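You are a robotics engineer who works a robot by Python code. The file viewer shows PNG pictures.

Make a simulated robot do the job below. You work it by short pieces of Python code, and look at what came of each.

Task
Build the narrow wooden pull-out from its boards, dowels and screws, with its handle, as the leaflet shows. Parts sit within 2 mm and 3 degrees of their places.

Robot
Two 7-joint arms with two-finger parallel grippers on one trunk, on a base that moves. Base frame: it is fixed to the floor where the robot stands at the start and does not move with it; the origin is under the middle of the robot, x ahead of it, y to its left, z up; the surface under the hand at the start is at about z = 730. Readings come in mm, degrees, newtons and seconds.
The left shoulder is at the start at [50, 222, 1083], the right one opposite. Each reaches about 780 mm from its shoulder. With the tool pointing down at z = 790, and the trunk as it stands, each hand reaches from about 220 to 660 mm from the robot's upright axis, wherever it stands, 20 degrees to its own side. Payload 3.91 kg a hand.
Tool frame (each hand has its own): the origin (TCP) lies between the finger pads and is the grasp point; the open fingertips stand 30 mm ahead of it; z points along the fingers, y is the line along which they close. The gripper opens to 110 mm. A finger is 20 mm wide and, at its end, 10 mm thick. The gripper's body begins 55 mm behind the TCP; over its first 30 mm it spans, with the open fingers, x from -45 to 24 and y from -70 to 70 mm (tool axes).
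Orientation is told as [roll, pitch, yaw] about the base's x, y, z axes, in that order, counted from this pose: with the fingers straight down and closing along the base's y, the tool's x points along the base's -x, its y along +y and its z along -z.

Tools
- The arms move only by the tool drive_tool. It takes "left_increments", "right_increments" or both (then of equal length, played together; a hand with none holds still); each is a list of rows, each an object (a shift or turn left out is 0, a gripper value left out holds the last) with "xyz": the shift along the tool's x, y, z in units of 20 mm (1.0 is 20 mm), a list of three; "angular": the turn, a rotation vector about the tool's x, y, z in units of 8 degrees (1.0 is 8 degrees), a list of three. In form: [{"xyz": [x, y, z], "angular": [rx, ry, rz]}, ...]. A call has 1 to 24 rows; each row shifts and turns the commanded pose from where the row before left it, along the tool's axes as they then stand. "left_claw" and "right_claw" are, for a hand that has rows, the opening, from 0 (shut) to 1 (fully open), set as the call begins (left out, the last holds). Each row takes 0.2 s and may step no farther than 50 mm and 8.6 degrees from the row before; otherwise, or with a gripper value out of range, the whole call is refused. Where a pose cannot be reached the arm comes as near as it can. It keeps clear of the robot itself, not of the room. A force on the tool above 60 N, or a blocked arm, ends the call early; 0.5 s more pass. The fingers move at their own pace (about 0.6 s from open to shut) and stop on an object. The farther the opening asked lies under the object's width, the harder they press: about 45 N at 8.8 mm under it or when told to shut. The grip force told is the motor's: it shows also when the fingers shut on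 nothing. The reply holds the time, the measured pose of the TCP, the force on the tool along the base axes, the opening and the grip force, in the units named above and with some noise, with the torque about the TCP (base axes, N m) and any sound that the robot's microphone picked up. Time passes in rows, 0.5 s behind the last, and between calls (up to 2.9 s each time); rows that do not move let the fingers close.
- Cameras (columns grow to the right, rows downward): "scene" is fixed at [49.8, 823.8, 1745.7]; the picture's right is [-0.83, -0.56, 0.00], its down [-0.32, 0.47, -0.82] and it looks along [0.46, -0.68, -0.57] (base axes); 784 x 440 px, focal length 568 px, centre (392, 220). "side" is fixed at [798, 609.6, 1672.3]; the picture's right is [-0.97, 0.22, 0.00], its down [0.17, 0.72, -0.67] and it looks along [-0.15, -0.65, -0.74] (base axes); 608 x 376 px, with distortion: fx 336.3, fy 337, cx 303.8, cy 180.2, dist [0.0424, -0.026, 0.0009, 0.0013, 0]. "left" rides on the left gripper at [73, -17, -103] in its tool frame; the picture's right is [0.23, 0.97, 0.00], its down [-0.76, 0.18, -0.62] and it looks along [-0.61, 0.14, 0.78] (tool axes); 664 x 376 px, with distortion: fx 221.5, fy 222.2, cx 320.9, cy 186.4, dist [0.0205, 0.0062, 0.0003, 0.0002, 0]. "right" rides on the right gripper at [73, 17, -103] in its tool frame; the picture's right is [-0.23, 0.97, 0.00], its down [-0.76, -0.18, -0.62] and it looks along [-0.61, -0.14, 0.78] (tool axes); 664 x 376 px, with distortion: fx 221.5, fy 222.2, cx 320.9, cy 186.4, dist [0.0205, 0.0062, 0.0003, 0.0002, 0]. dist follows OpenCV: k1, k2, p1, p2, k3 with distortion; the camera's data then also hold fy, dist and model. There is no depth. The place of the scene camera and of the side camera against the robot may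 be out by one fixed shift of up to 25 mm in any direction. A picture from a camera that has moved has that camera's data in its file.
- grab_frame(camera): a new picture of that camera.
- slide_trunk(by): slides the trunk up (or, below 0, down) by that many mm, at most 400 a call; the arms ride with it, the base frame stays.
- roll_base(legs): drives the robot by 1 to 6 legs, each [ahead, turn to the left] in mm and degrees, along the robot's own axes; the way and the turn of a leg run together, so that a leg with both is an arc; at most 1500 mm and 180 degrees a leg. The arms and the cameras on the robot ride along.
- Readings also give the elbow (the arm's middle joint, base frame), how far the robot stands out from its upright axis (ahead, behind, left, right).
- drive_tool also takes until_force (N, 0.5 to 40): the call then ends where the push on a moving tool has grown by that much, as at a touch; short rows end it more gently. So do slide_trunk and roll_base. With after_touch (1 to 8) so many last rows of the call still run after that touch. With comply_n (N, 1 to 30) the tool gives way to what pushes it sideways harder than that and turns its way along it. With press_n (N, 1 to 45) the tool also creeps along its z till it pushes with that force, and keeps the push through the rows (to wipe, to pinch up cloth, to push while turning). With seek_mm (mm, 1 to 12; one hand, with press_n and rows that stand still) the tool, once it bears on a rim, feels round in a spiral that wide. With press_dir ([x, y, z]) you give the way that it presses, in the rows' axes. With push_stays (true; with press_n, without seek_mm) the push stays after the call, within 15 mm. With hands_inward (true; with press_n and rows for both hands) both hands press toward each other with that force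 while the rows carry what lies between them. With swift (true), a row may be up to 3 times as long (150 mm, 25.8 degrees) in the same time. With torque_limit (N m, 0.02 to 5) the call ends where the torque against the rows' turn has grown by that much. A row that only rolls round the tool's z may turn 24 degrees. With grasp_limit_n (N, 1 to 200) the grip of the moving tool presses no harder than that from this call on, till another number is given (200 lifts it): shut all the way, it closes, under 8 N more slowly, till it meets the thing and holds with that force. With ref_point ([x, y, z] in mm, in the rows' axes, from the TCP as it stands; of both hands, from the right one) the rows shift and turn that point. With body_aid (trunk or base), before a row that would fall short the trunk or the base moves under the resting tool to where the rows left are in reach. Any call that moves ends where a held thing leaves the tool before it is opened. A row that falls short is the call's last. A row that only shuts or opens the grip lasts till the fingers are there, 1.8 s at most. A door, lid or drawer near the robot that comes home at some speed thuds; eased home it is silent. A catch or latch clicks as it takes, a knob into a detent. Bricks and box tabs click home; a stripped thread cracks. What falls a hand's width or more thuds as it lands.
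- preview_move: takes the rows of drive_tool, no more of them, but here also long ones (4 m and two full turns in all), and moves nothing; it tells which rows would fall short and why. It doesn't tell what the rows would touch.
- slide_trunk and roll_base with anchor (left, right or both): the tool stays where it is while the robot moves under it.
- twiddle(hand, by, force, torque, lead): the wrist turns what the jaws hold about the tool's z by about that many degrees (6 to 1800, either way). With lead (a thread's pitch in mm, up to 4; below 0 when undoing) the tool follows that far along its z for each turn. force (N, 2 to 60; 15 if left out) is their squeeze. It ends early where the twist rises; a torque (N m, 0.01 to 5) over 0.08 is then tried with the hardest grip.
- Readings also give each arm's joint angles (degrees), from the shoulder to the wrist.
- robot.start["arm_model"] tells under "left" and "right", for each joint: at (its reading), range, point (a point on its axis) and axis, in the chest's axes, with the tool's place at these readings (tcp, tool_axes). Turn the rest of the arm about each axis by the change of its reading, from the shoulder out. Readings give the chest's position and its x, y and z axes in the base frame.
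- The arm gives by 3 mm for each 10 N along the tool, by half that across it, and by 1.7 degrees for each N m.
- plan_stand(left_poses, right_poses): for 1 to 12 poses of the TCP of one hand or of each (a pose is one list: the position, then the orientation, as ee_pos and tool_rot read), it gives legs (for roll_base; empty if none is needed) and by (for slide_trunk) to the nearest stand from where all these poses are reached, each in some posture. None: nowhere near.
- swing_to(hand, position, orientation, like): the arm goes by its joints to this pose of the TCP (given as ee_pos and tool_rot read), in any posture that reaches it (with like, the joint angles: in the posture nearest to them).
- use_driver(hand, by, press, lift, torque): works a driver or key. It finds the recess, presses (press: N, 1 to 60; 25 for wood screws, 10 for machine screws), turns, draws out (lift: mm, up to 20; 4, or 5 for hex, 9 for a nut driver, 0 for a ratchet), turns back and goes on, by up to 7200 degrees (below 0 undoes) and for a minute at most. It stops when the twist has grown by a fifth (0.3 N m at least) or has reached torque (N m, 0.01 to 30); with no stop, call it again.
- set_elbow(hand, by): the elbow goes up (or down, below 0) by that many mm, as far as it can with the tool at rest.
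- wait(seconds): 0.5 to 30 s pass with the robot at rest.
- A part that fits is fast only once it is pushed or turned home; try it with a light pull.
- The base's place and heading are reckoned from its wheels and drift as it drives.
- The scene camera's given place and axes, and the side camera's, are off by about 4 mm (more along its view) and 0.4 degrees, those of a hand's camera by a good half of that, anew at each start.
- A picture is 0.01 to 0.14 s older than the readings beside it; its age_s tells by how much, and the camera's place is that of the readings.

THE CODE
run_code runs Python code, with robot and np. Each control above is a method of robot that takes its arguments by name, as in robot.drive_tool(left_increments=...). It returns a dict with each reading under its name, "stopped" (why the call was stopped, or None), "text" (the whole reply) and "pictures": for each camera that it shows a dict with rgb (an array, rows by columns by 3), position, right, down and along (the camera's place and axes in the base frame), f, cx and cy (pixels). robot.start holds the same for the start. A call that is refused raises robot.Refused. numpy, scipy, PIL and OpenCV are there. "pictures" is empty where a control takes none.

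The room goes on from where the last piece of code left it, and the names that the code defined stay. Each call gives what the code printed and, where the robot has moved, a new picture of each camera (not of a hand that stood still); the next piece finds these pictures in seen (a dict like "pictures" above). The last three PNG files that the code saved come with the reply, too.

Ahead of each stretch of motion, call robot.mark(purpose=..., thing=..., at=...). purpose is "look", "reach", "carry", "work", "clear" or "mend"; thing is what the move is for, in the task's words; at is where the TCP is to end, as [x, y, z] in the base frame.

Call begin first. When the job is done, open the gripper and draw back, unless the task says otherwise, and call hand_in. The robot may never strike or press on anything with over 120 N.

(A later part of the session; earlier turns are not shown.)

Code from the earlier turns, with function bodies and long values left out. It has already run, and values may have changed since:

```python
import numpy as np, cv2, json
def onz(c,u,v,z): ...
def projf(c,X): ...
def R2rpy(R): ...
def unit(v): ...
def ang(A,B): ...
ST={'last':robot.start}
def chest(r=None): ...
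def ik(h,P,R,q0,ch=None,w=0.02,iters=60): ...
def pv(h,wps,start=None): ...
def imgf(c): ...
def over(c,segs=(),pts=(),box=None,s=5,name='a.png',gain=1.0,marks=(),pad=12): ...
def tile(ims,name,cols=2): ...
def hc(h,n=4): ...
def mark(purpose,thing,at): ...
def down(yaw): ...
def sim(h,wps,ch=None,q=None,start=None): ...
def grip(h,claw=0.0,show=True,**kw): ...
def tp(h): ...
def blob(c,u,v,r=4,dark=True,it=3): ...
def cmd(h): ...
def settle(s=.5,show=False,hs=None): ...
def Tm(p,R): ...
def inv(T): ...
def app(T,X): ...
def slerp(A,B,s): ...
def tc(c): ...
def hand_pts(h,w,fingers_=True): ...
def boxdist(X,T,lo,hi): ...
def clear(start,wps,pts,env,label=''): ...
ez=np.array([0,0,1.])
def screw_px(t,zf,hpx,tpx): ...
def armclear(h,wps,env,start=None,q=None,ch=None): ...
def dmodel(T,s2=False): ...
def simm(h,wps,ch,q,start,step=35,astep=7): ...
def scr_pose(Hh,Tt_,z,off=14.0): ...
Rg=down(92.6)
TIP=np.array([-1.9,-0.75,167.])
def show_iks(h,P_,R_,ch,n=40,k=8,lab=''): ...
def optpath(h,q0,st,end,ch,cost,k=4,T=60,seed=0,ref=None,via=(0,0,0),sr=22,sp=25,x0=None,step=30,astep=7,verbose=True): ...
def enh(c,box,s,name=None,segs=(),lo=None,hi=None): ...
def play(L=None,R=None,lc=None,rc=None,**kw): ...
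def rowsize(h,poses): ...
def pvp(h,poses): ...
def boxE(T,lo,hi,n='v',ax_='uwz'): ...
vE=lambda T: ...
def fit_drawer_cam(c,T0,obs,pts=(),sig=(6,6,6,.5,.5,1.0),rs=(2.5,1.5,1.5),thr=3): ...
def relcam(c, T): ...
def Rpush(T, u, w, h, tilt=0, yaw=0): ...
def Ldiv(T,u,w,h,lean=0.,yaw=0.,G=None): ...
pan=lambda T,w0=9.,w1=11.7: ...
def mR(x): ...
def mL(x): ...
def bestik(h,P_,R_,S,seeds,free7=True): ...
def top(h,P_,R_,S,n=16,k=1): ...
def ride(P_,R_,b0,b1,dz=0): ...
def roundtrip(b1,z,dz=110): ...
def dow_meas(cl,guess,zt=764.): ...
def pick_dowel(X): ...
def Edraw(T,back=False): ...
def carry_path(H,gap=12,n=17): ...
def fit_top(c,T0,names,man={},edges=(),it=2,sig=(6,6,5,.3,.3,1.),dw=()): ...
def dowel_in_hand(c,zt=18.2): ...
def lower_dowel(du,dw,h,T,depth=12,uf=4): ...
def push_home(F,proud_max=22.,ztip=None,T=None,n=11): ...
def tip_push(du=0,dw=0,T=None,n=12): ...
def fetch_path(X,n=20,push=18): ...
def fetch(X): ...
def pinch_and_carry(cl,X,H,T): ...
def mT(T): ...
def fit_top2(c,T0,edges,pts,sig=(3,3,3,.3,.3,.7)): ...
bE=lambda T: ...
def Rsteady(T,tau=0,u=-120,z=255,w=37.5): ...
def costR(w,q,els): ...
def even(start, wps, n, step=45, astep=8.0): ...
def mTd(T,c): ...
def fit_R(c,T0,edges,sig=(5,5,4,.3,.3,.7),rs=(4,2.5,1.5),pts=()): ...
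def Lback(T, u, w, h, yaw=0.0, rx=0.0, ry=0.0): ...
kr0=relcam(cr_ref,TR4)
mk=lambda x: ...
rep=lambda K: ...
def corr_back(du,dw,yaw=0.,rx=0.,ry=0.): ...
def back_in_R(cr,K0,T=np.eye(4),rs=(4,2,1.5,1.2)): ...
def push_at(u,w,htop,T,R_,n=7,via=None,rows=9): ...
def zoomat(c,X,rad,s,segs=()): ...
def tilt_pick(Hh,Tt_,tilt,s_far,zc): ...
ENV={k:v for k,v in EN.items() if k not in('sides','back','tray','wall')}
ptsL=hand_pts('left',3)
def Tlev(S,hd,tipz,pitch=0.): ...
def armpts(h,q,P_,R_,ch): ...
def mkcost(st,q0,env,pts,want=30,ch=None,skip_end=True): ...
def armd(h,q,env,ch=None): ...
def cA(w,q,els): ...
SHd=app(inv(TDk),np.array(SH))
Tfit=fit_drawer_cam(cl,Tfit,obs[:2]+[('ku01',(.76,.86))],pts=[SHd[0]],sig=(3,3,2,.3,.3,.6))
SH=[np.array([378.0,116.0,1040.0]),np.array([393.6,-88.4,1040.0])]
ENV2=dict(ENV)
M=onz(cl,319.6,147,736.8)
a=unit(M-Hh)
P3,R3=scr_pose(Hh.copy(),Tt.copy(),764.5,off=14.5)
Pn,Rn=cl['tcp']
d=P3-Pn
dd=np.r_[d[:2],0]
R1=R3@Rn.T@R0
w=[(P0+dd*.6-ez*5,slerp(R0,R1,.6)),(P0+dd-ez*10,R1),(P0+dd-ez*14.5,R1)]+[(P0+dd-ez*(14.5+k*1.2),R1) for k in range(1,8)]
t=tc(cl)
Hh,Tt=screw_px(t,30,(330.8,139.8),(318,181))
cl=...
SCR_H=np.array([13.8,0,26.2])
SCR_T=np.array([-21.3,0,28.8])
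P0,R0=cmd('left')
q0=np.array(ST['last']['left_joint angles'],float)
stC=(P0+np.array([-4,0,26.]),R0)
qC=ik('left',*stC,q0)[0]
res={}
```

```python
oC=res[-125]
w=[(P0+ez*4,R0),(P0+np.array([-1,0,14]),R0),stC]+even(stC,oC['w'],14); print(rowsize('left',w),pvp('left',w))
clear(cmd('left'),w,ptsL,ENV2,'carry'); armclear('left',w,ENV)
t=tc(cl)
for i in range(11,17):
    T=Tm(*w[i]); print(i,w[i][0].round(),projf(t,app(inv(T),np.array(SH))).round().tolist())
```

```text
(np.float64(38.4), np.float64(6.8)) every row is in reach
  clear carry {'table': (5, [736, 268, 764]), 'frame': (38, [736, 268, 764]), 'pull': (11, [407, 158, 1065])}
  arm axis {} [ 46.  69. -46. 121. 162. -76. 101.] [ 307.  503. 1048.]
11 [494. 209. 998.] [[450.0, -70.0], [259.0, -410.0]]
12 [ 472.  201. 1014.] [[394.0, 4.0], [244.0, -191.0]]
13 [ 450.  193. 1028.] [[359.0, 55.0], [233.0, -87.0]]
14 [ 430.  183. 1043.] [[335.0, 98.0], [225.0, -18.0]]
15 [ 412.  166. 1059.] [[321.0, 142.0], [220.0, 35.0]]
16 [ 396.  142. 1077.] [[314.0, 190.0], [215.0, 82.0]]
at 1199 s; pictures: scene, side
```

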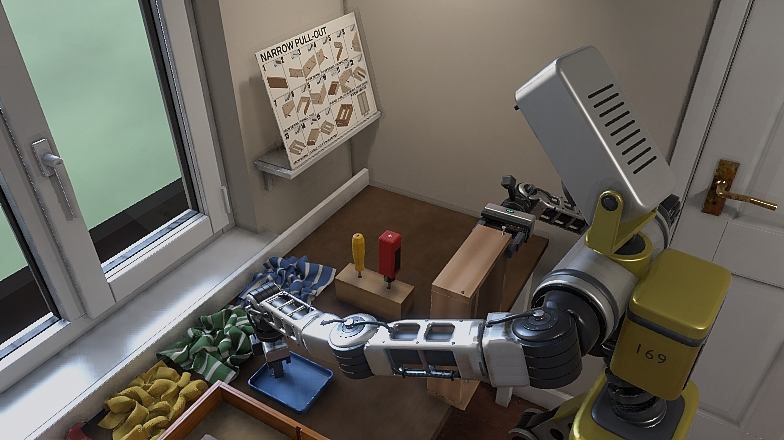

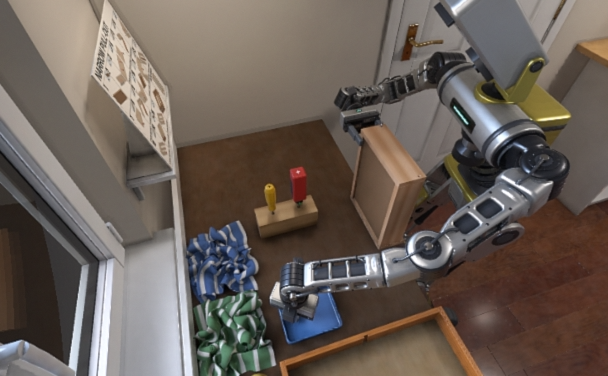

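```python
ptsS=np.vstack([ptsL,SCR_T[None]])
wc=[(x[0]+np.array(o),x[1]) for x,o in zip(oC['w'],[(0,0,8),(0,2,22),(2,4,36),(0,0,38),(0,0,0)])]
w=[(P0+ez*4,R0),(P0+np.array([-1,0,14]),R0),stC]+even(stC,wc,14); print(rowsize('left',w),pvp('left',w))
clear(stC,w[3:],ptsS,ENV2,'carry'); armclear('left',w,ENV)
for i in range(11,17):
    T=Tm(*w[i]); print(i,w[i][0].round(),projf(t,app(inv(T),np.array(SH))).round().tolist(), boxdist(app(T,ptsS),*ENV['pull']).min().round())
```

```text
(np.float64(39.3), np.float64(7.0)) every row is in reach
  clear carry {'table': (31, [732, 268, 790]), 'pull': (13, [396, 142, 1077])}
  arm axis {} [ 46.  69. -46. 121. 162. -76. 100.] [ 307.  503. 1049.]
11 [ 499.  213. 1031.] [[418.0, -15.0], [269.0, -272.0]] 76.0
12 [ 476.  206. 1050.] [[373.0, 47.0], [253.0, -118.0]] 56.0
13 [ 453.  196. 1071.] [[344.0, 96.0], [241.0, -31.0]] 45.0
14 [ 431.  183. 1083.] [[325.0, 133.0], [231.0, 23.0]] 38.0
15 [ 413.  166. 1083.] [[316.0, 162.0], [222.0, 56.0]] 27.0
16 [ 396.  142. 1077.] [[314.0, 190.0], [215.0, 82.0]] 13.0
at 1199 s; pictures: scene, side
```

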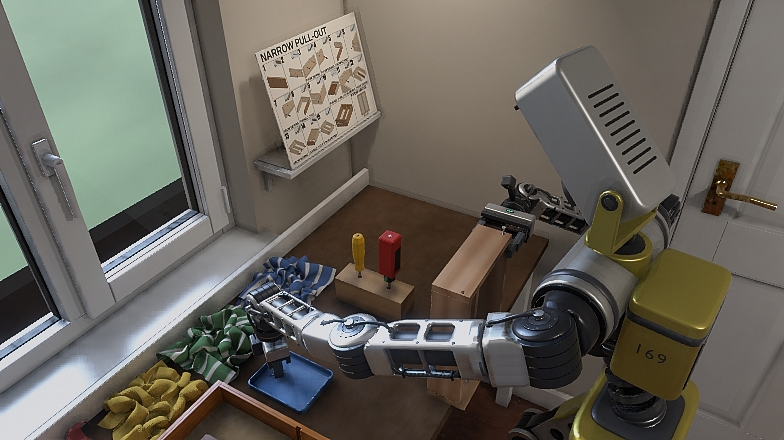

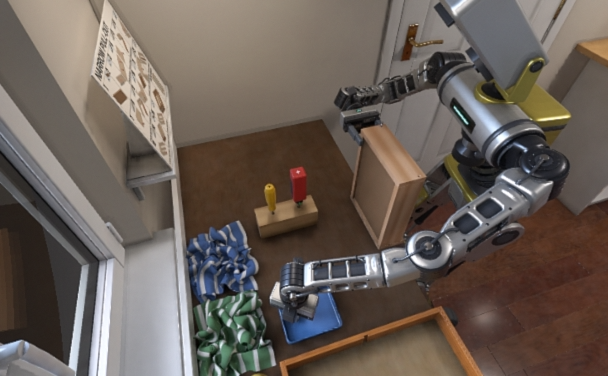

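```python
mark('carry','wood screw',Tlev(SH[0],-125,1032,4)[:3,3])
r=play(L=w)
cl=hc('left',8); cr=hc('right',8); k=dict(kr0); k['rgb']=cr['rgb']; k['rgbf']=imgf(cr)
E=dmodel(Tfit); over(cl,segs=[v for n,v in E.items() if n[0]=='k'],pts=list(SH),box=(130,30,430,260),s=4,name='a.png')
TLd=inv(Tfit)@Tm(*cl['tcp']); over(k,pts=[SHd[0],app(TLd,SCR_T)],box=(260,0,370,80),s=10,name='b.png')
```

```text
t=1203.0 stopped=None
  L p=[ 397.6  140.3 1077.4] rpy=[ 4.1 86.1 59. ] F=[0.0, -0.1, 0.5] T=[-0.01, 0.0, 0.02] w=3.0 g=19.1 q=[51, 70, -52, 121, 164, -75, 98] el=[310, 505, 1060]
  | stops so far: 2, the hardest at 65 N
  err left [-1.7  1.3 -0.9] 0.31
at 1203 s; pictures: scene, left, side, a.png, b.png
```

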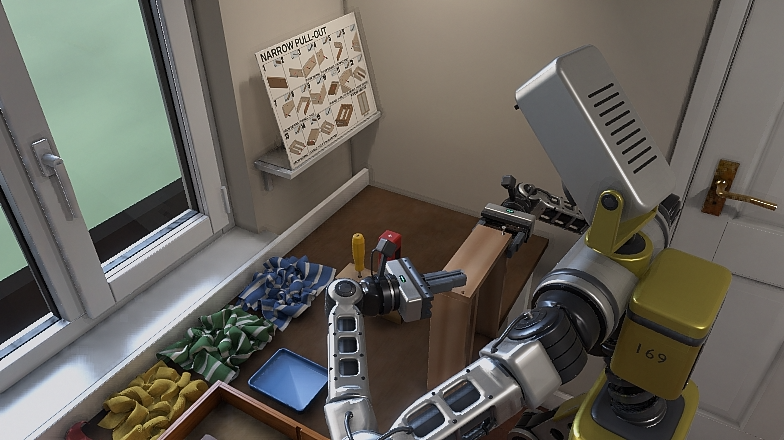

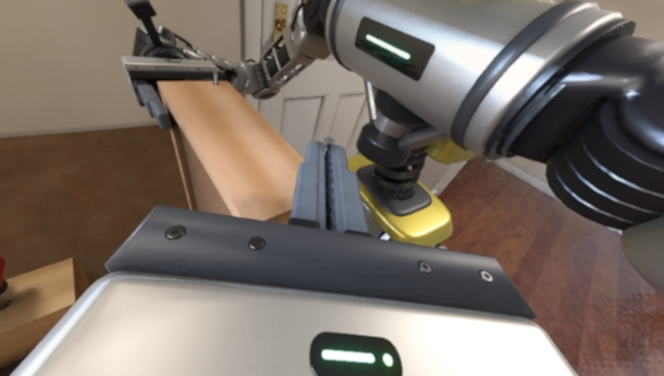

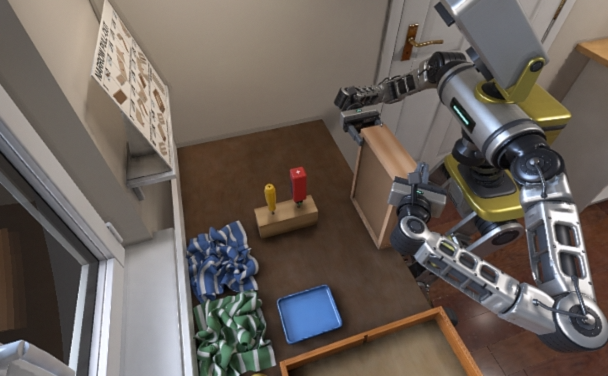

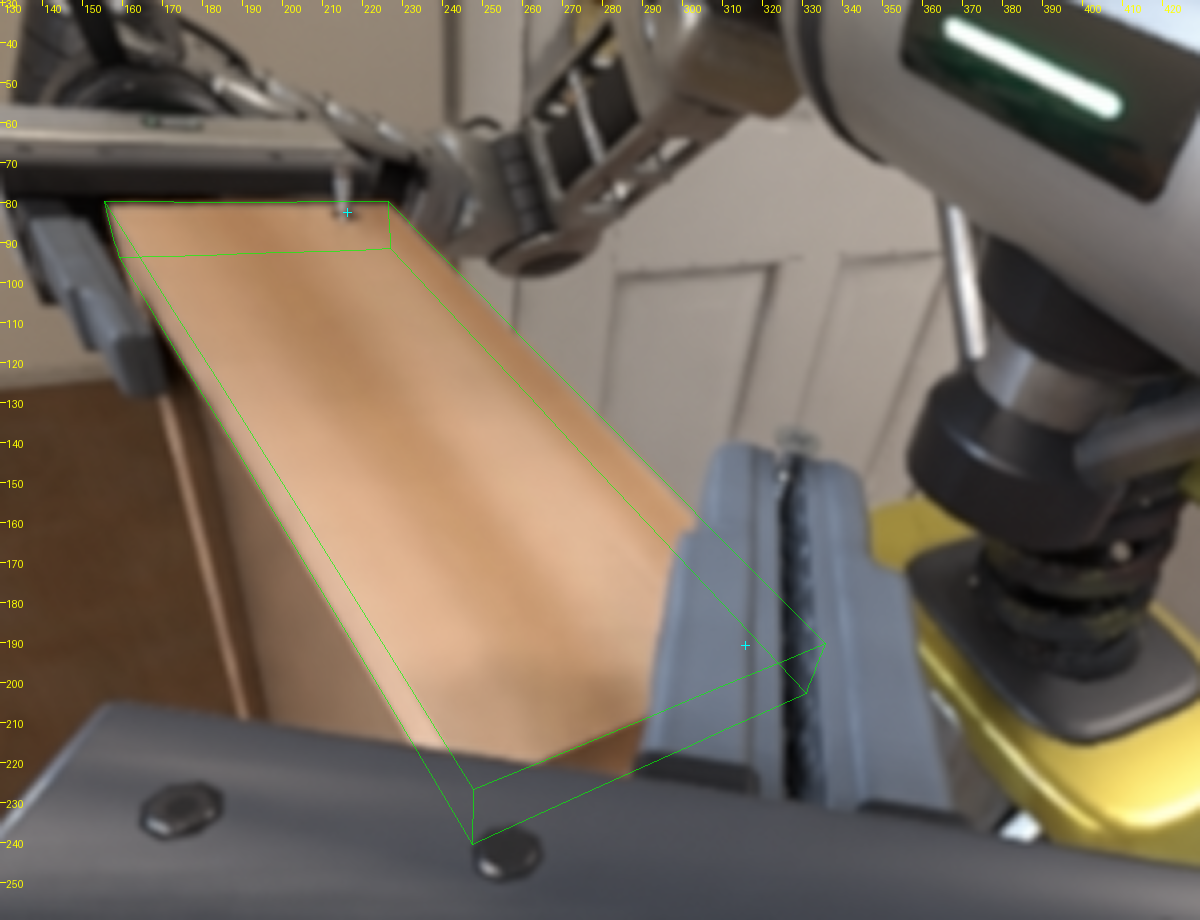

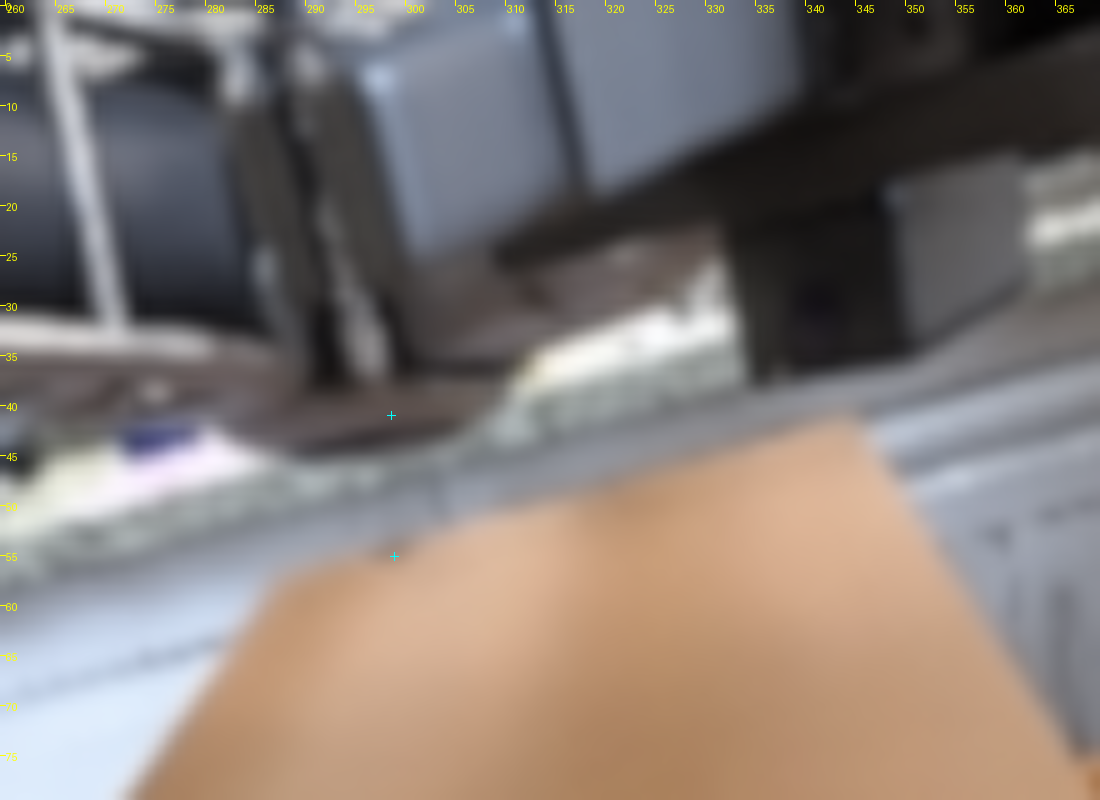

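```python
obs1=[('ku11',(.05,.8)),('kw01',(.08,.7)),('kw11',(.22,.46)),('ku01',(.15,.93))]
def fit1(cl,T0,obs1=obs1,name='a.png'):
    T=fit_drawer_cam(cl,T0,obs1,sig=(3,3,2,.3,.3,.6))
    TLd=inv(T)@Tm(*cl['tcp']); print('tip',app(TLd,SCR_T).round(1),'head',app(TLd,SCR_H).round(1),'hole',SHd[0].round(1))
    E=dmodel(T); over(cl,segs=[E[n] for n in('ku11','kw01','kw11','ku01','az10','az00')],pts=list(app(T,SHd)),box=(130,50,380,260),s=4.5,name=name)
    return T,TLd
Tf1,TLd=fit1(cl,Tfit)
i1=enh(k,(280,20,320,65),16,segs=[app(TLd,[SCR_H,SCR_T])]); i2=enh(k,(280,20,320,65),16); tile([i1,i2],'b.png'); print(blob(k,298.5,54.7,2),projf(k,SHd[0]))
```

```text
fit [-1.42 -0.04 -0.95 -0.05  0.1  -0.06] [('ku11', 10, 0.03, 0.15), ('kw01', 10, -0.01, 0.13), ('kw11', 9, -0.01, 0.19), ('ku01', 2, -0.09, 0.01)]
tip [105.7  55.3 310.1] head [105.7  54.9 345.3] hole [102.5  59.1 295. ]
[298.74  54.61] [[298.92  55.13]]
at 1203 s; pictures: a.png, b.png
```

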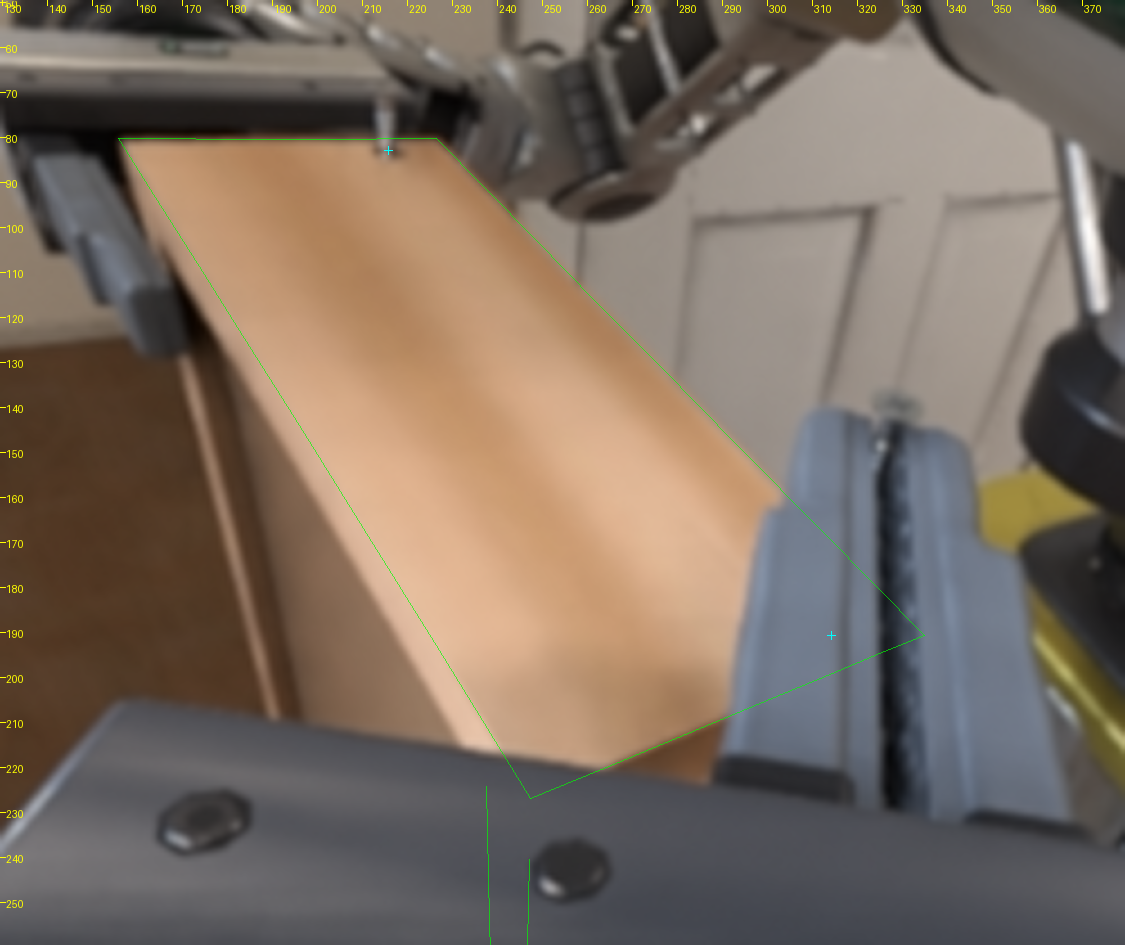

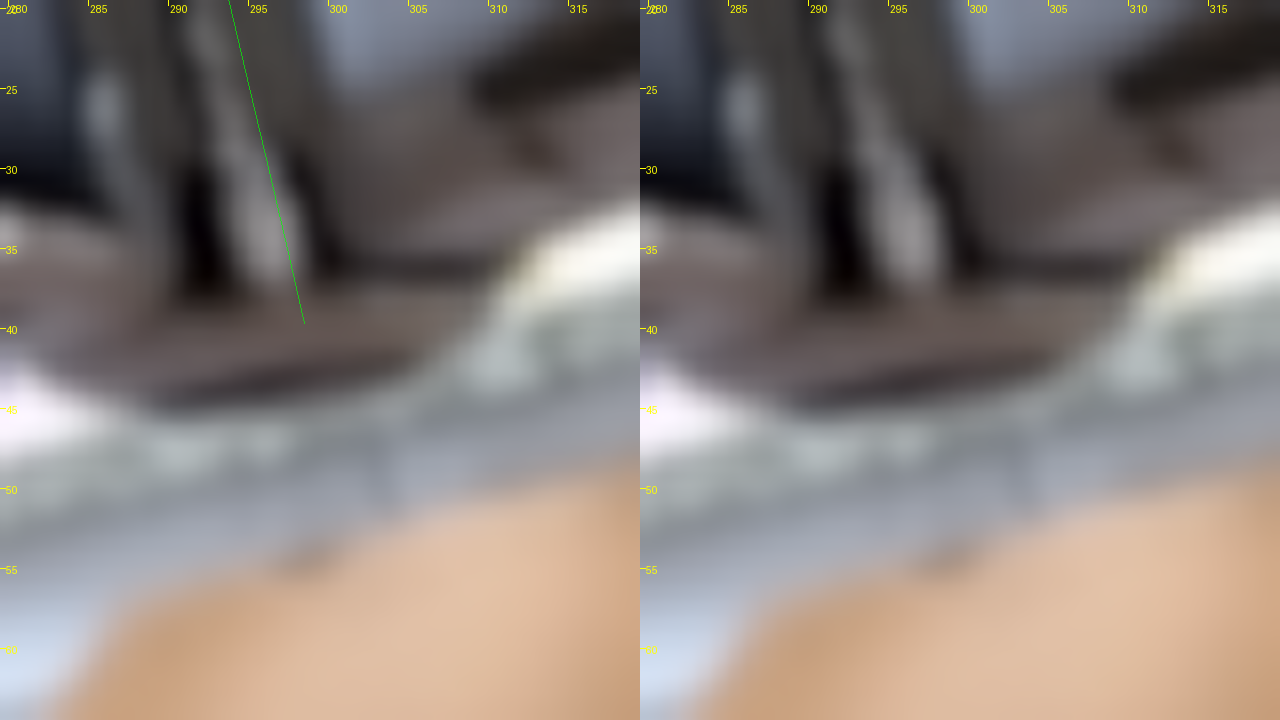

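```python
obs1=[('ku11',(.05,.8)),('kw01',(.08,.7)),('kw11',(.22,.46)),('ku00',(.2,.85))]
Tf1,TLd=fit1(cl,Tf1,obs1,None); tip=app(TLd,SCR_T)
dvd=np.array([102.5,58.8,297.2])-tip; print(dvd.round(1))
P0,R0=cmd('left'); dv=Tf1[:3,:3]@dvd
w=[(P0+dv*np.array([s,s,s*s]),R0) for s in(.4,.72,.9,1)]
r=play(L=w,until_force=3)
cl=hc('left',8); cr=hc('right',8); k=dict(kr0); k['rgb']=cr['rgb']; k['rgbf']=imgf(cr)
Tf1,TLd=fit1(cl,Tf1,[('ku11',(.05,.8)),('kw01',(.08,.7)),('kw11',(.17,.42)),('ku00',(.2,.85))])
i1=enh(k,(280,25,320,65),16,segs=[app(TLd,[SCR_H,SCR_T])]); i2=enh(k,(280,25,320,65),16); tile([i1,i2],'b.png')
```

```text
fit [-0.35  0.11 -0.13  0.02  0.04  0.05] [('ku11', 10, -0.01, 0.14), ('kw01', 10, 0.0, 0.11), ('kw11', 9, -0.01, 0.15), ('ku00', 10, 0.01, 0.11)]
tip [105.8  55.2 310.3] head [105.9  54.8 345.5] hole [102.5  59.1 295. ]
[ -3.3   3.6 -13.1]
t=1204.1 stopped=None
  L p=[ 392.9  136.8 1065.6] rpy=[ 3.4 86.1 58.5] F=[0.2, 0.3, 0.9] T=[-0.02, -0.01, 0.01] w=3.0 g=19.2 q=[50, 70, -53, 121, 162, -74, 97] el=[307, 503, 1054]
  | stops so far: 2, the hardest at 65 N
  err left [-0.3  1.2 -2.2] 0.26
fit [-0.36  0.19  1.13  0.02  0.03  0.11] [('ku11', 10, -0.02, 0.23), ('kw01', 10, 0.0, 0.09), ('kw11', 10, -0.0, 0.03), ('ku00', 10, 0.01, 0.14)]
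tip [103.   59.8 297.4] head [103.1  59.5 332.6] hole [102.5  59.1 295. ]
at 1204 s; pictures: scene, right, left, side, a.png, b.png
```

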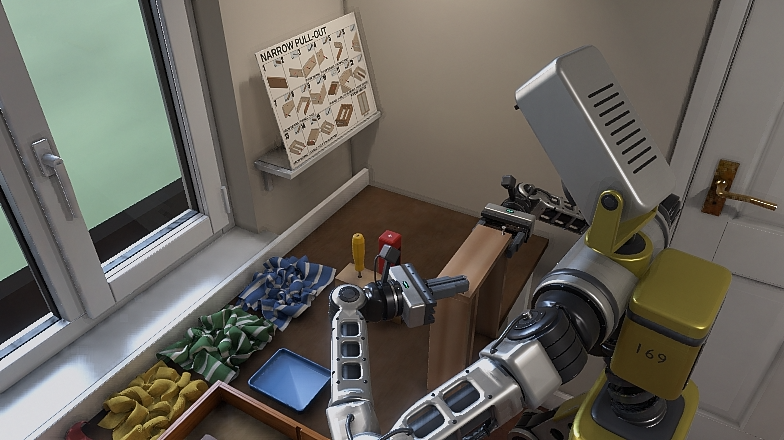

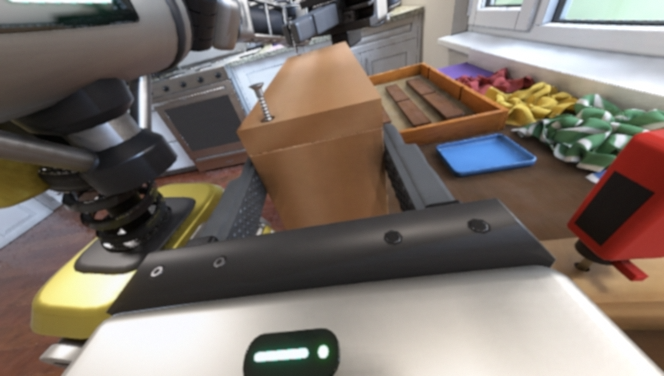

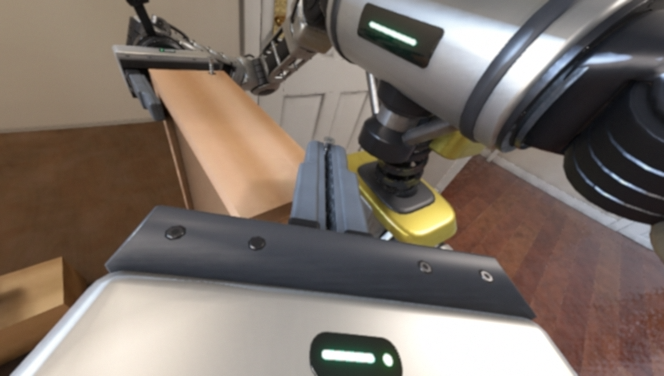

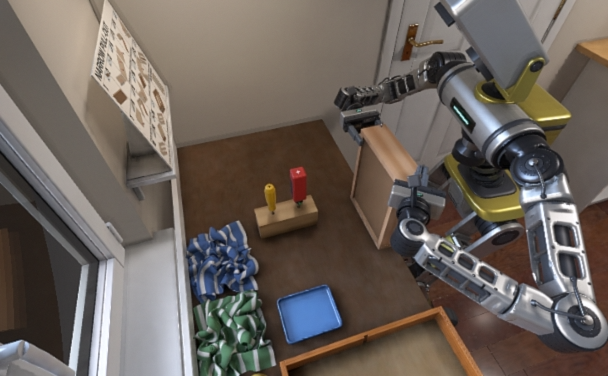

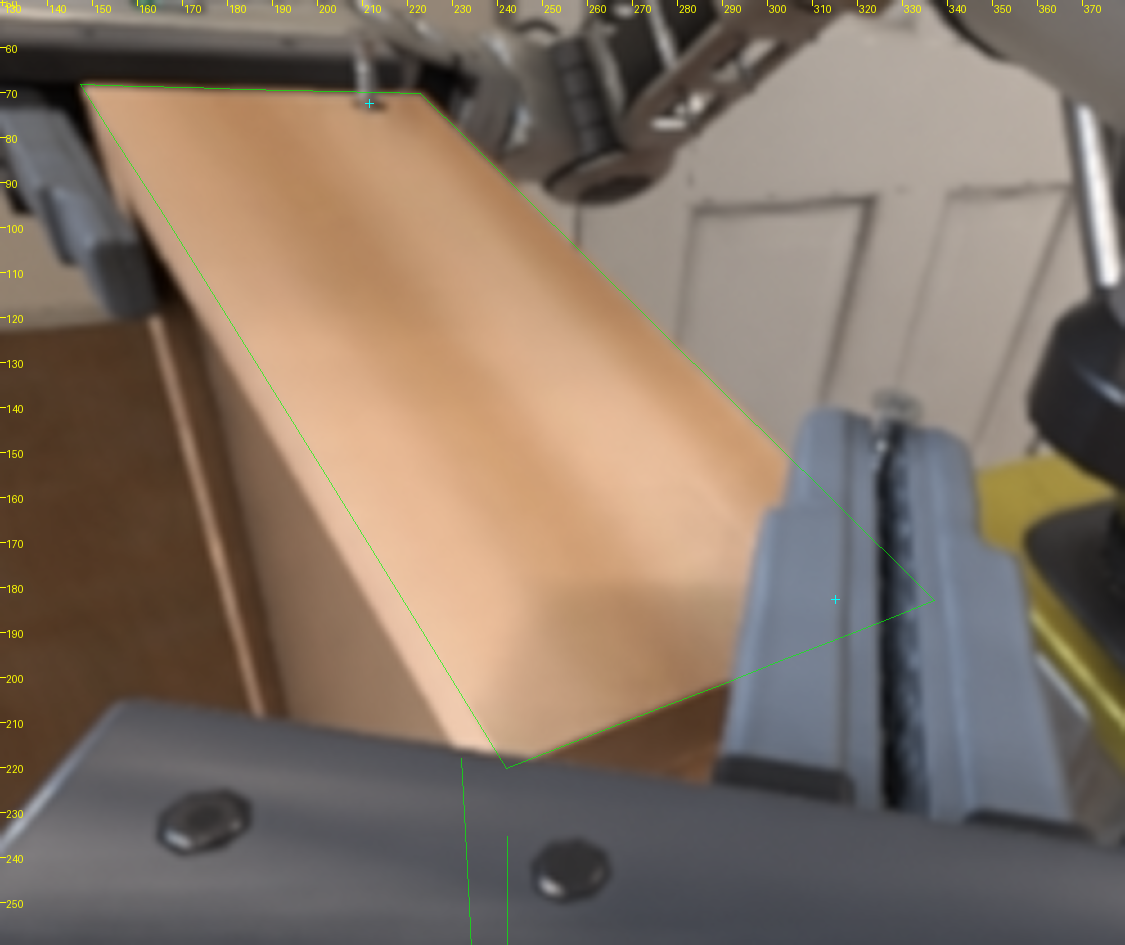

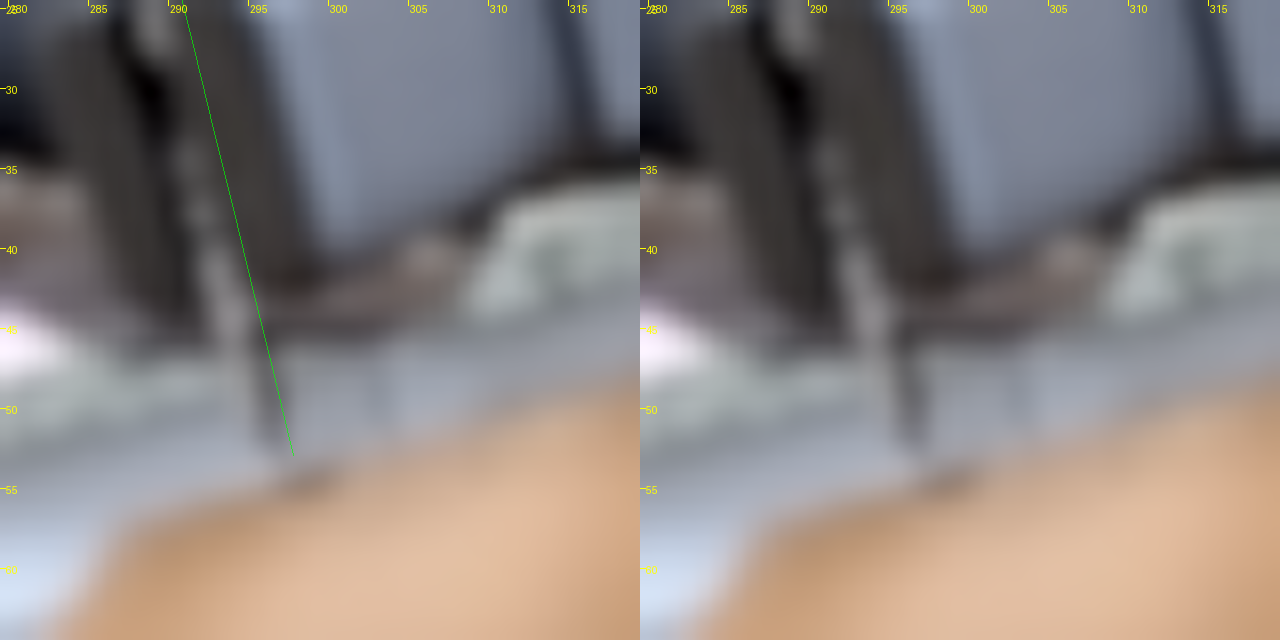

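```python
P0,R0=cmd('left'); dv=Tf1[:3,:3]@np.array([-.3,-1.7,0])
w=[(P0+dv*.8-ez*.5,R0)]+[(P0+dv-ez*s,R0) for s in(1.6,3,4.5,6,7.5,9,10.3)]
r=play(L=w,until_force=2.5); r=settle(.5); print(r['left_mean force'])
cl=hc('left',8); cr=hc('right',8); k=dict(kr0); k['rgb']=cr['rgb']; k['rgbf']=imgf(cr)
Tf1,TLd=fit1(cl,Tf1,[('ku11',(.05,.8)),('kw01',(.08,.7)),('kw11',(.1,.4)),('ku00',(.2,.85))],None)
i1=enh(k,(280,25,320,65),16); i2=over(cl,box=(305,120,350,165),s=14,name=None); tile([i1,i2],'b.png')
```

```text
t=1206.5 stopped=stopped in row 8 (left hand): the force on the tool changed by as much as was asked; the commanded pose now lies on the row's line, as far along as the tool got
  L p=[ 394.7  136.  1055.7] rpy=[ 4.7 86.  59.6] F=[-0.3, 1.4, -1.1] T=[0.03, -0.03, -0.01] w=3.0 g=19.5 q=[48, 69, -54, 121, 161, -75, 96] el=[308, 504, 1052]
  | stops so far: 2, the hardest at 65 N | stopped in row 8 (left hand): the force on the tool changed by as much as was asked; the commanded pose now lies on the row's line, as far along as the tool got
  err left [-0.4  1.8 -2.6] 0.33
[-0.34, 0.15, -0.5]
fit [-0.39  0.97 -0.05  0.07 -0.07 -0.15] [('ku11', 10, -0.13, 0.41), ('kw01', 10, 0.05, 0.09), ('kw11', 10, -0.02, 0.12), ('ku00', 10, 0.05, 0.17)]
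tip [102.7  57.8 287.5] head [102.7  57.5 322.7] hole [102.5  59.1 295. ]
at 1207 s; pictures: scene, right, left, side, b.png
```

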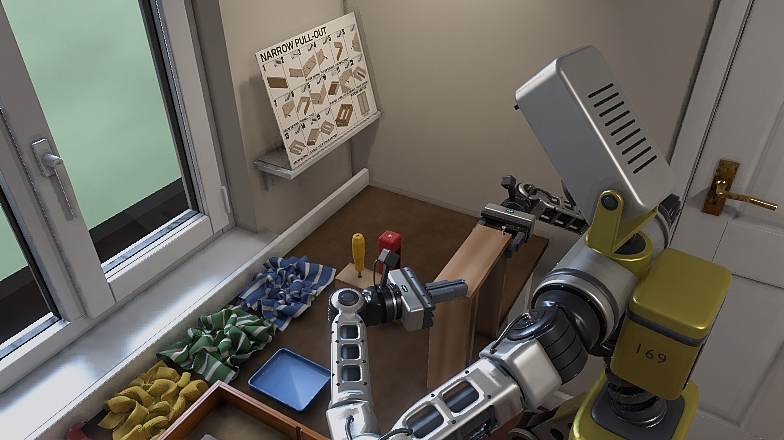

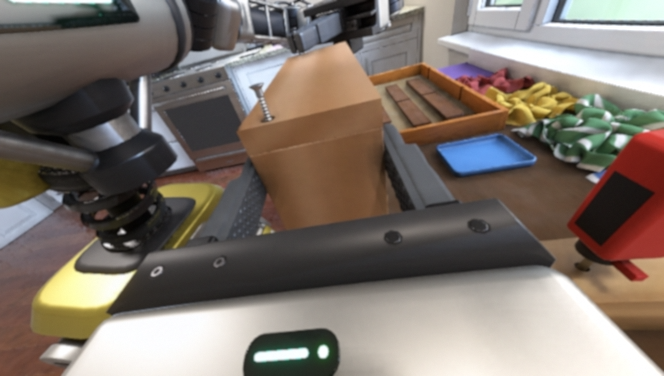

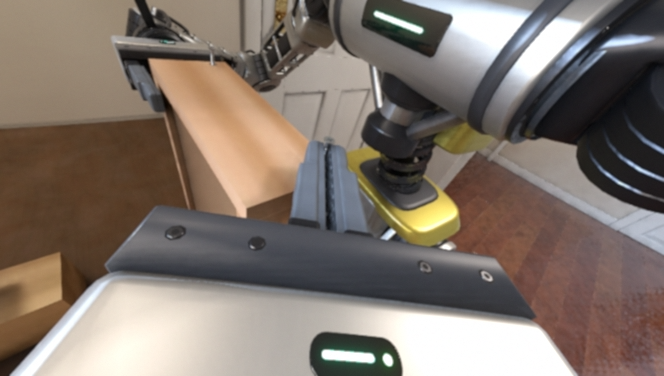

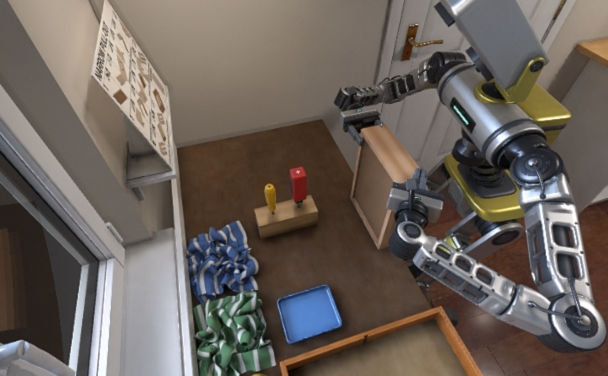

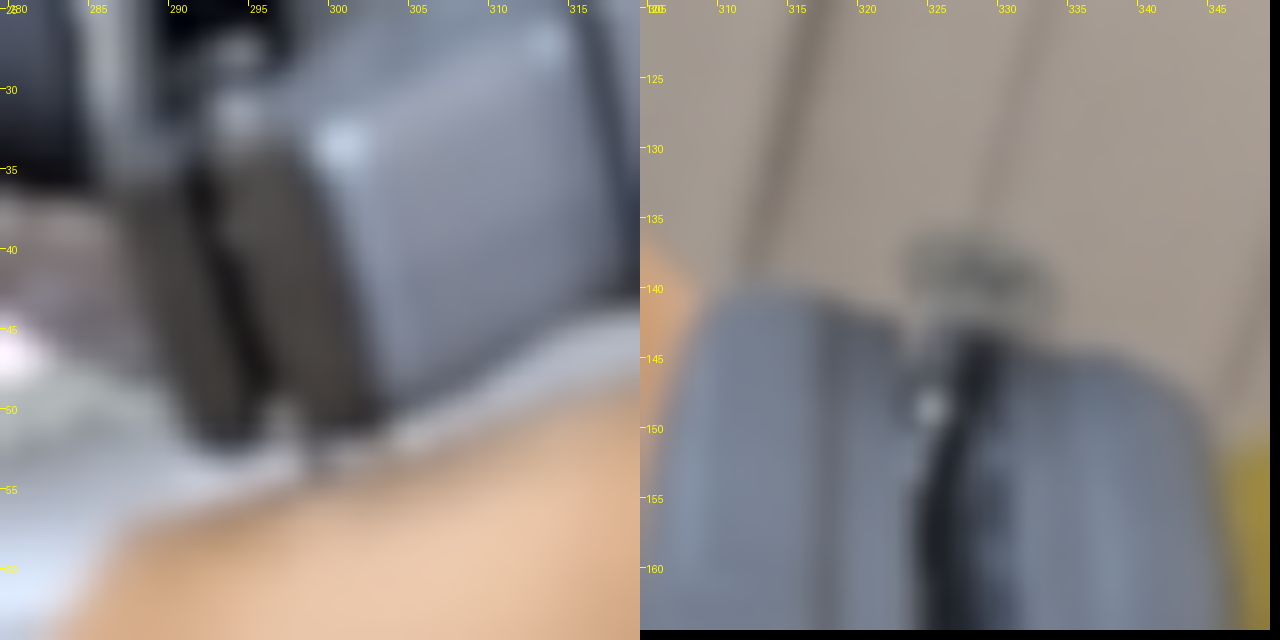

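```python
mark('clear','wood screw',tp('left')[0])
r=grip('left',0.115,grasp_limit_n=200)
cl=hc('left',8); over(cl,box=(295,125,360,190),s=10,name='a.png')
cp,cR=chest(); chH=(cp+ez*115,cR); print(cp,TIP,R2rpy(Rg))
Pg=np.array([648.8,-47.5,906.5])
show_iks('left',Pg,Rg,chest(),n=40,k=6,lab='grip low'); show_iks('left',Pg,Rg,chH,n=40,k=6,lab='grip high')
for i in(0,1):
    for yaw in(0,30,60,90,120):
        show_iks('left',SH[i]+ez*(21+167),down(yaw),chH,n=25,k=3,lab='screw %d yaw %d'%(i,yaw))
```

```text
t=1207.6 stopped=None
  L p=[ 394.7  136.  1055.9] rpy=[ 4.3 86.  59.2] F=[-0.6, -0.6, -0.7] T=[-0.01, -0.02, -0.01] w=13.0 g=0.0 q=[48, 69, -54, 121, 161, -75, 96] el=[308, 504, 1052]
  | stops so far: 2, the hardest at 65 N
[ 123.8   20.8 1123.4] [ -1.9   -0.75 167.  ] [ 0.   0.  92.6]
grip low
    8 [68, -8, -50, 53, -135, 107, -37] [461, 160, 1026]
    10 [70, -7, -54, 53, 50, -105, 145] [465, 166, 1033]
    21 [82, -2, -81, 53, -101, 93, -29] [482, 188, 1088]
    22 [87, -1, -90, 53, -93, 88, -28] [484, 189, 1106]
    16 [104, -7, -126, 53, 125, -70, 146] [473, 165, 1182]
    12 [107, -10, -135, 53, -44, 67, -37] [466, 152, 1197]
grip high
    10 [56, -13, -44, 43, -151, 95, -44] [431, 142, 1091]
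    11 [57, -12, -48, 43, -147, 94, -43] [435, 146, 1095]
    13 [59, -10, -53, 44, 40, -92, 139] [440, 152, 1101]
    17 [67, -6, -74, 43, -118, 85, -35] [459, 167, 1130]
    17 [77, -6, -98, 44, 85, -76, 147] [472, 169, 1168]
    13 [88, -10, -127, 43, -64, 64, -35] [474, 150, 1214]
screw 0 yaw 0
    9 [108, 36, -65, 129, -54, 106, -74] [436, 383, 1325]
    15 [122, 40, -79, 129, -51, 97, -82] [404, 399, 1370]
    15 [150, 38, -109, 129, -41, 81, -97] [329, 399, 1448]
screw 0 yaw 30
    15 [126, 40, -84, 129, -50, 95, -54] [394, 402, 1382]
    15 [152, 38, -110, 129, -40, 80, -68] [325, 398, 1452]
screw 0 yaw 60
    15 [148, 39, -106, 129, -42, 82, -36] [336, 401, 1442]
    15 [149, 39, -107, 129, -41, 82, -36] [335, 400, 1443]
screw 0 yaw 90
    15 [119, 39, -76, 129, -52, 99, 10] [412, 397, 1360]
    15 [124, 40, -81, 129, -50, 96, 7] [400, 401, 1376]
    15 [150, 39, -108, 129, -41, 81, -7] [331, 399, 1447]
screw 0 yaw 120
    15 [146, 39, -104, 129, -42, 83, 25] [341, 402, 1437]
screw 1 yaw 0
    13 [111, -3, -74, 95, -67, 102, -72] [461, 184, 1352]
    22 [136, -1, -98, 95, -44, 80, -87] [395, 198, 1452]
    21 [140, -2, -101, 95, -40, 78, -90] [382, 196, 1463]
screw 1 yaw 30
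    14 [112, -3, -75, 95, -67, 101, -43] [460, 185, 1354]
    22 [138, -1, -99, 95, -42, 79, -58] [389, 198, 1457]
    22 [139, -1, -100, 95, -41, 79, -59] [386, 197, 1460]
screw 1 yaw 60
    8 [107, -4, -70, 95, -71, 107, -10] [467, 176, 1330]
    22 [137, -1, -98, 95, -43, 80, -27] [392, 198, 1454]
    9 [152, -5, -112, 95, 155, -71, 138] [330, 182, 1496]
screw 1 yaw 90
    8 [106, -5, -69, 95, -71, 107, 20] [468, 176, 1328]
    20 [119, -1, -81, 95, -60, 95, 14] [446, 194, 1385]
    22 [137, -1, -98, 95, -43, 80, 2] [392, 198, 1455]
screw 1 yaw 120
    20 [119, -1, -81, 95, -60, 95, 44] [446, 193, 1385]
    22 [135, -1, -96, 95, -45, 81, 34] [400, 199, 1447]
at 1208 s; pictures: scene, left, side, a.png
```

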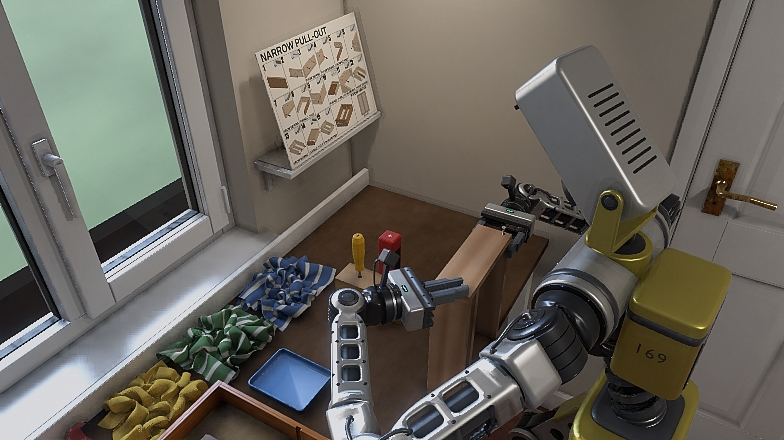

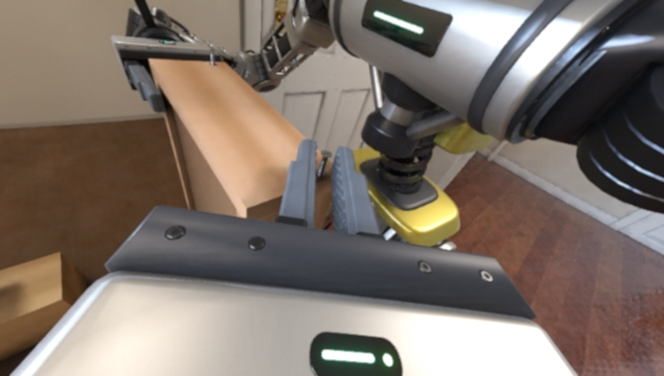

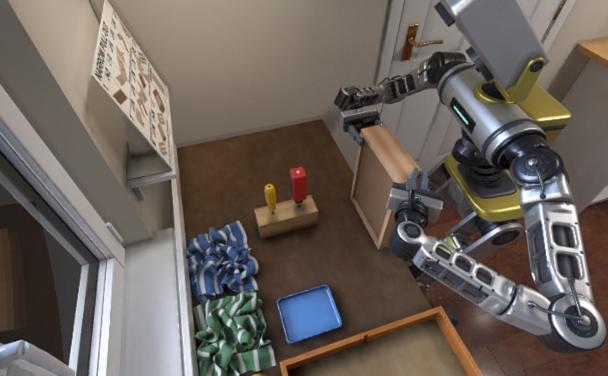

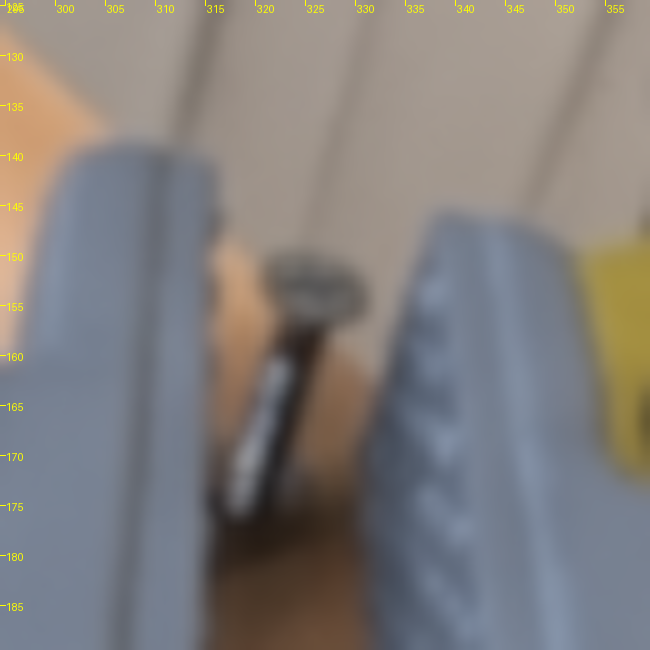

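```python
ENV['pull']=(Tf1,(-110,0,0),(110,75,295)); ENV2=dict(ENV)
for i in(0,1): ENV2['screw%d'%i]=(Tm(SH[i],np.eye(3)),(-4,-4,0),(4,4,17))
P0,R0=cmd('left'); q0=np.array(ST['last']['left_joint angles'],float)
stD=(P0-R0[:,2]*24+ez*10,R0); qD=ik('left',*stD,q0)[0]
endD=(np.array([648.8,-47.5,1005.]),Rg); print(ang(stD[1],Rg))
c0=mkcost(stD,qD,ENV2,hand_pts('left',79)[::5])
def cD(w,q,els):
    qg,e,mm,el=simm('left',[(Pg,Rg)],chest(),q,w[-1]); return c0(w,q,els)+max(0,15-mm)*4+max(0,85-armd('left',qg,[ENV2['pull'],ENV2['screw0']]))*3
oD=optpath('left',qD,stD,endD,chest(),cD,T=60,via=(50,20,40))
print([x[0].round().tolist() for x in oD['w']])
qg=sim('left',[(Pg,Rg)],q=oD['q'],start=endD); print(armd('left',qg,[ENV2['pull'],ENV2['screw0']]))
```

```text
92.3441906319091
opt 528 188 (96, 339) [ 98.  -2. -89.  51.  96. -95. 151.] 0.0 9 [ 481.  185. 1166.] ymin 185.0
[[477.0, 109.0, 1085.0], [526.0, 75.0, 1089.0], [565.0, 43.0, 1078.0], [603.0, 6.0, 1050.0], [649.0, -48.0, 1005.0]]
  sim left q [ 89.  -1. -94.  53.  91. -86. 152.] err 0.0 minmargin 20 elbow [ 484.  189. 1116.] y 188.0 190.0 zmin 1116.0
104.365981674592
at 1208 s; pictures: none, as the robot has not moved
```

```python
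w=[(P0-R0[:,2]*9+ez*2,R0),stD]+even(stD,oD['w'],14); print(rowsize('left',w),pvp('left',w))
clear(cmd('left'),w,hand_pts('left',79),{k_:v for k_,v in ENV2.items() if k_!='screw0'},'to driver'); armclear('left',w,ENV2)
for yaw in(30,45,60):
    a=(SH[1]+ez*(21+167-115),down(yaw)); b=(SH[0]+ez*(21+167-115),down(yaw))
    print(yaw,pv('left',[stD,endD,(np.array([560,-20,1150]),down(yaw)),a,b],start=cmd('left')))
    print(yaw,pv('left',[stD,endD,(np.array([560,20,1150]),down(yaw)),b,a],start=cmd('left')))
```

```text
(np.float64(29.3), np.float64(6.8)) every row is in reach
  clear to driver {'yellow': (51, [649, -48, 1005]), 'red': (23, [649, -48, 1005]), 'pull': (3, [395, 136, 1056])}
  arm axis {'pull': 137, 'screw0': 126} [ 98.  -2. -90.  51.  96. -95. 151.] [ 481.  185. 1166.]
30 every row is in reach
30 every row is in reach
45 every row is in reach
45 every row is in reach
60 every row is in reach
60 every row is in reach
at 1208 s; pictures: scene, side
```

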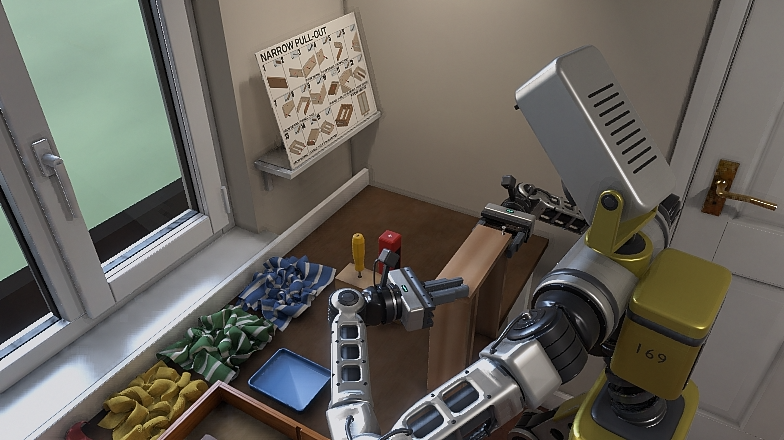

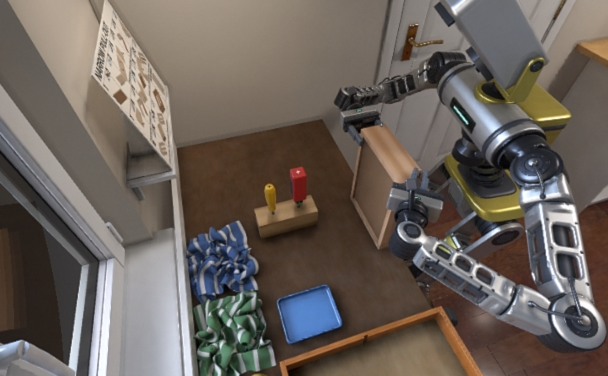

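```python
pp=hand_pts('left',79)
dd=[(round(float(boxdist(app(Tm(*x),pp),*ENV2['pull']).min())),round(float(boxdist(app(Tm(*x),pp),*ENV2['screw0']).min()))) for x in w]; print(dd)
if min(min(d) for d in dd[2:])>=12:
    mark('reach','driver',Pg)
    r=play(L=w,lc=0.72)
    cl=hc('left',8); over(cl,box=(0,0,664,376),s=1.8,name='a.png')
```

```text
[(6, 32), (15, 37), (21, 21), (25, 23), (26, 43), (30, 67), (42, 93), (54, 112), (66, 130), (77, 148), (88, 161), (98, 171), (108, 183), (119, 196), (127, 211), (130, 228)]
t=1211.4 stopped=None
  L p=[ 650.4  -46.1 1005.9] rpy=[ 0.   0.1 92.9] F=[0.9, 0.5, -0.3] T=[-0.01, 0.01, 0.02] w=79.3 g=0.2 q=[98, -2, -91, 50, 97, -94, 150] el=[478, 184, 1169]
  | stops so far: 2, the hardest at 65 N
  err left [-1.6 -1.4 -0.9] 0.36
at 1211 s; pictures: scene, right, left, side, a.png
```

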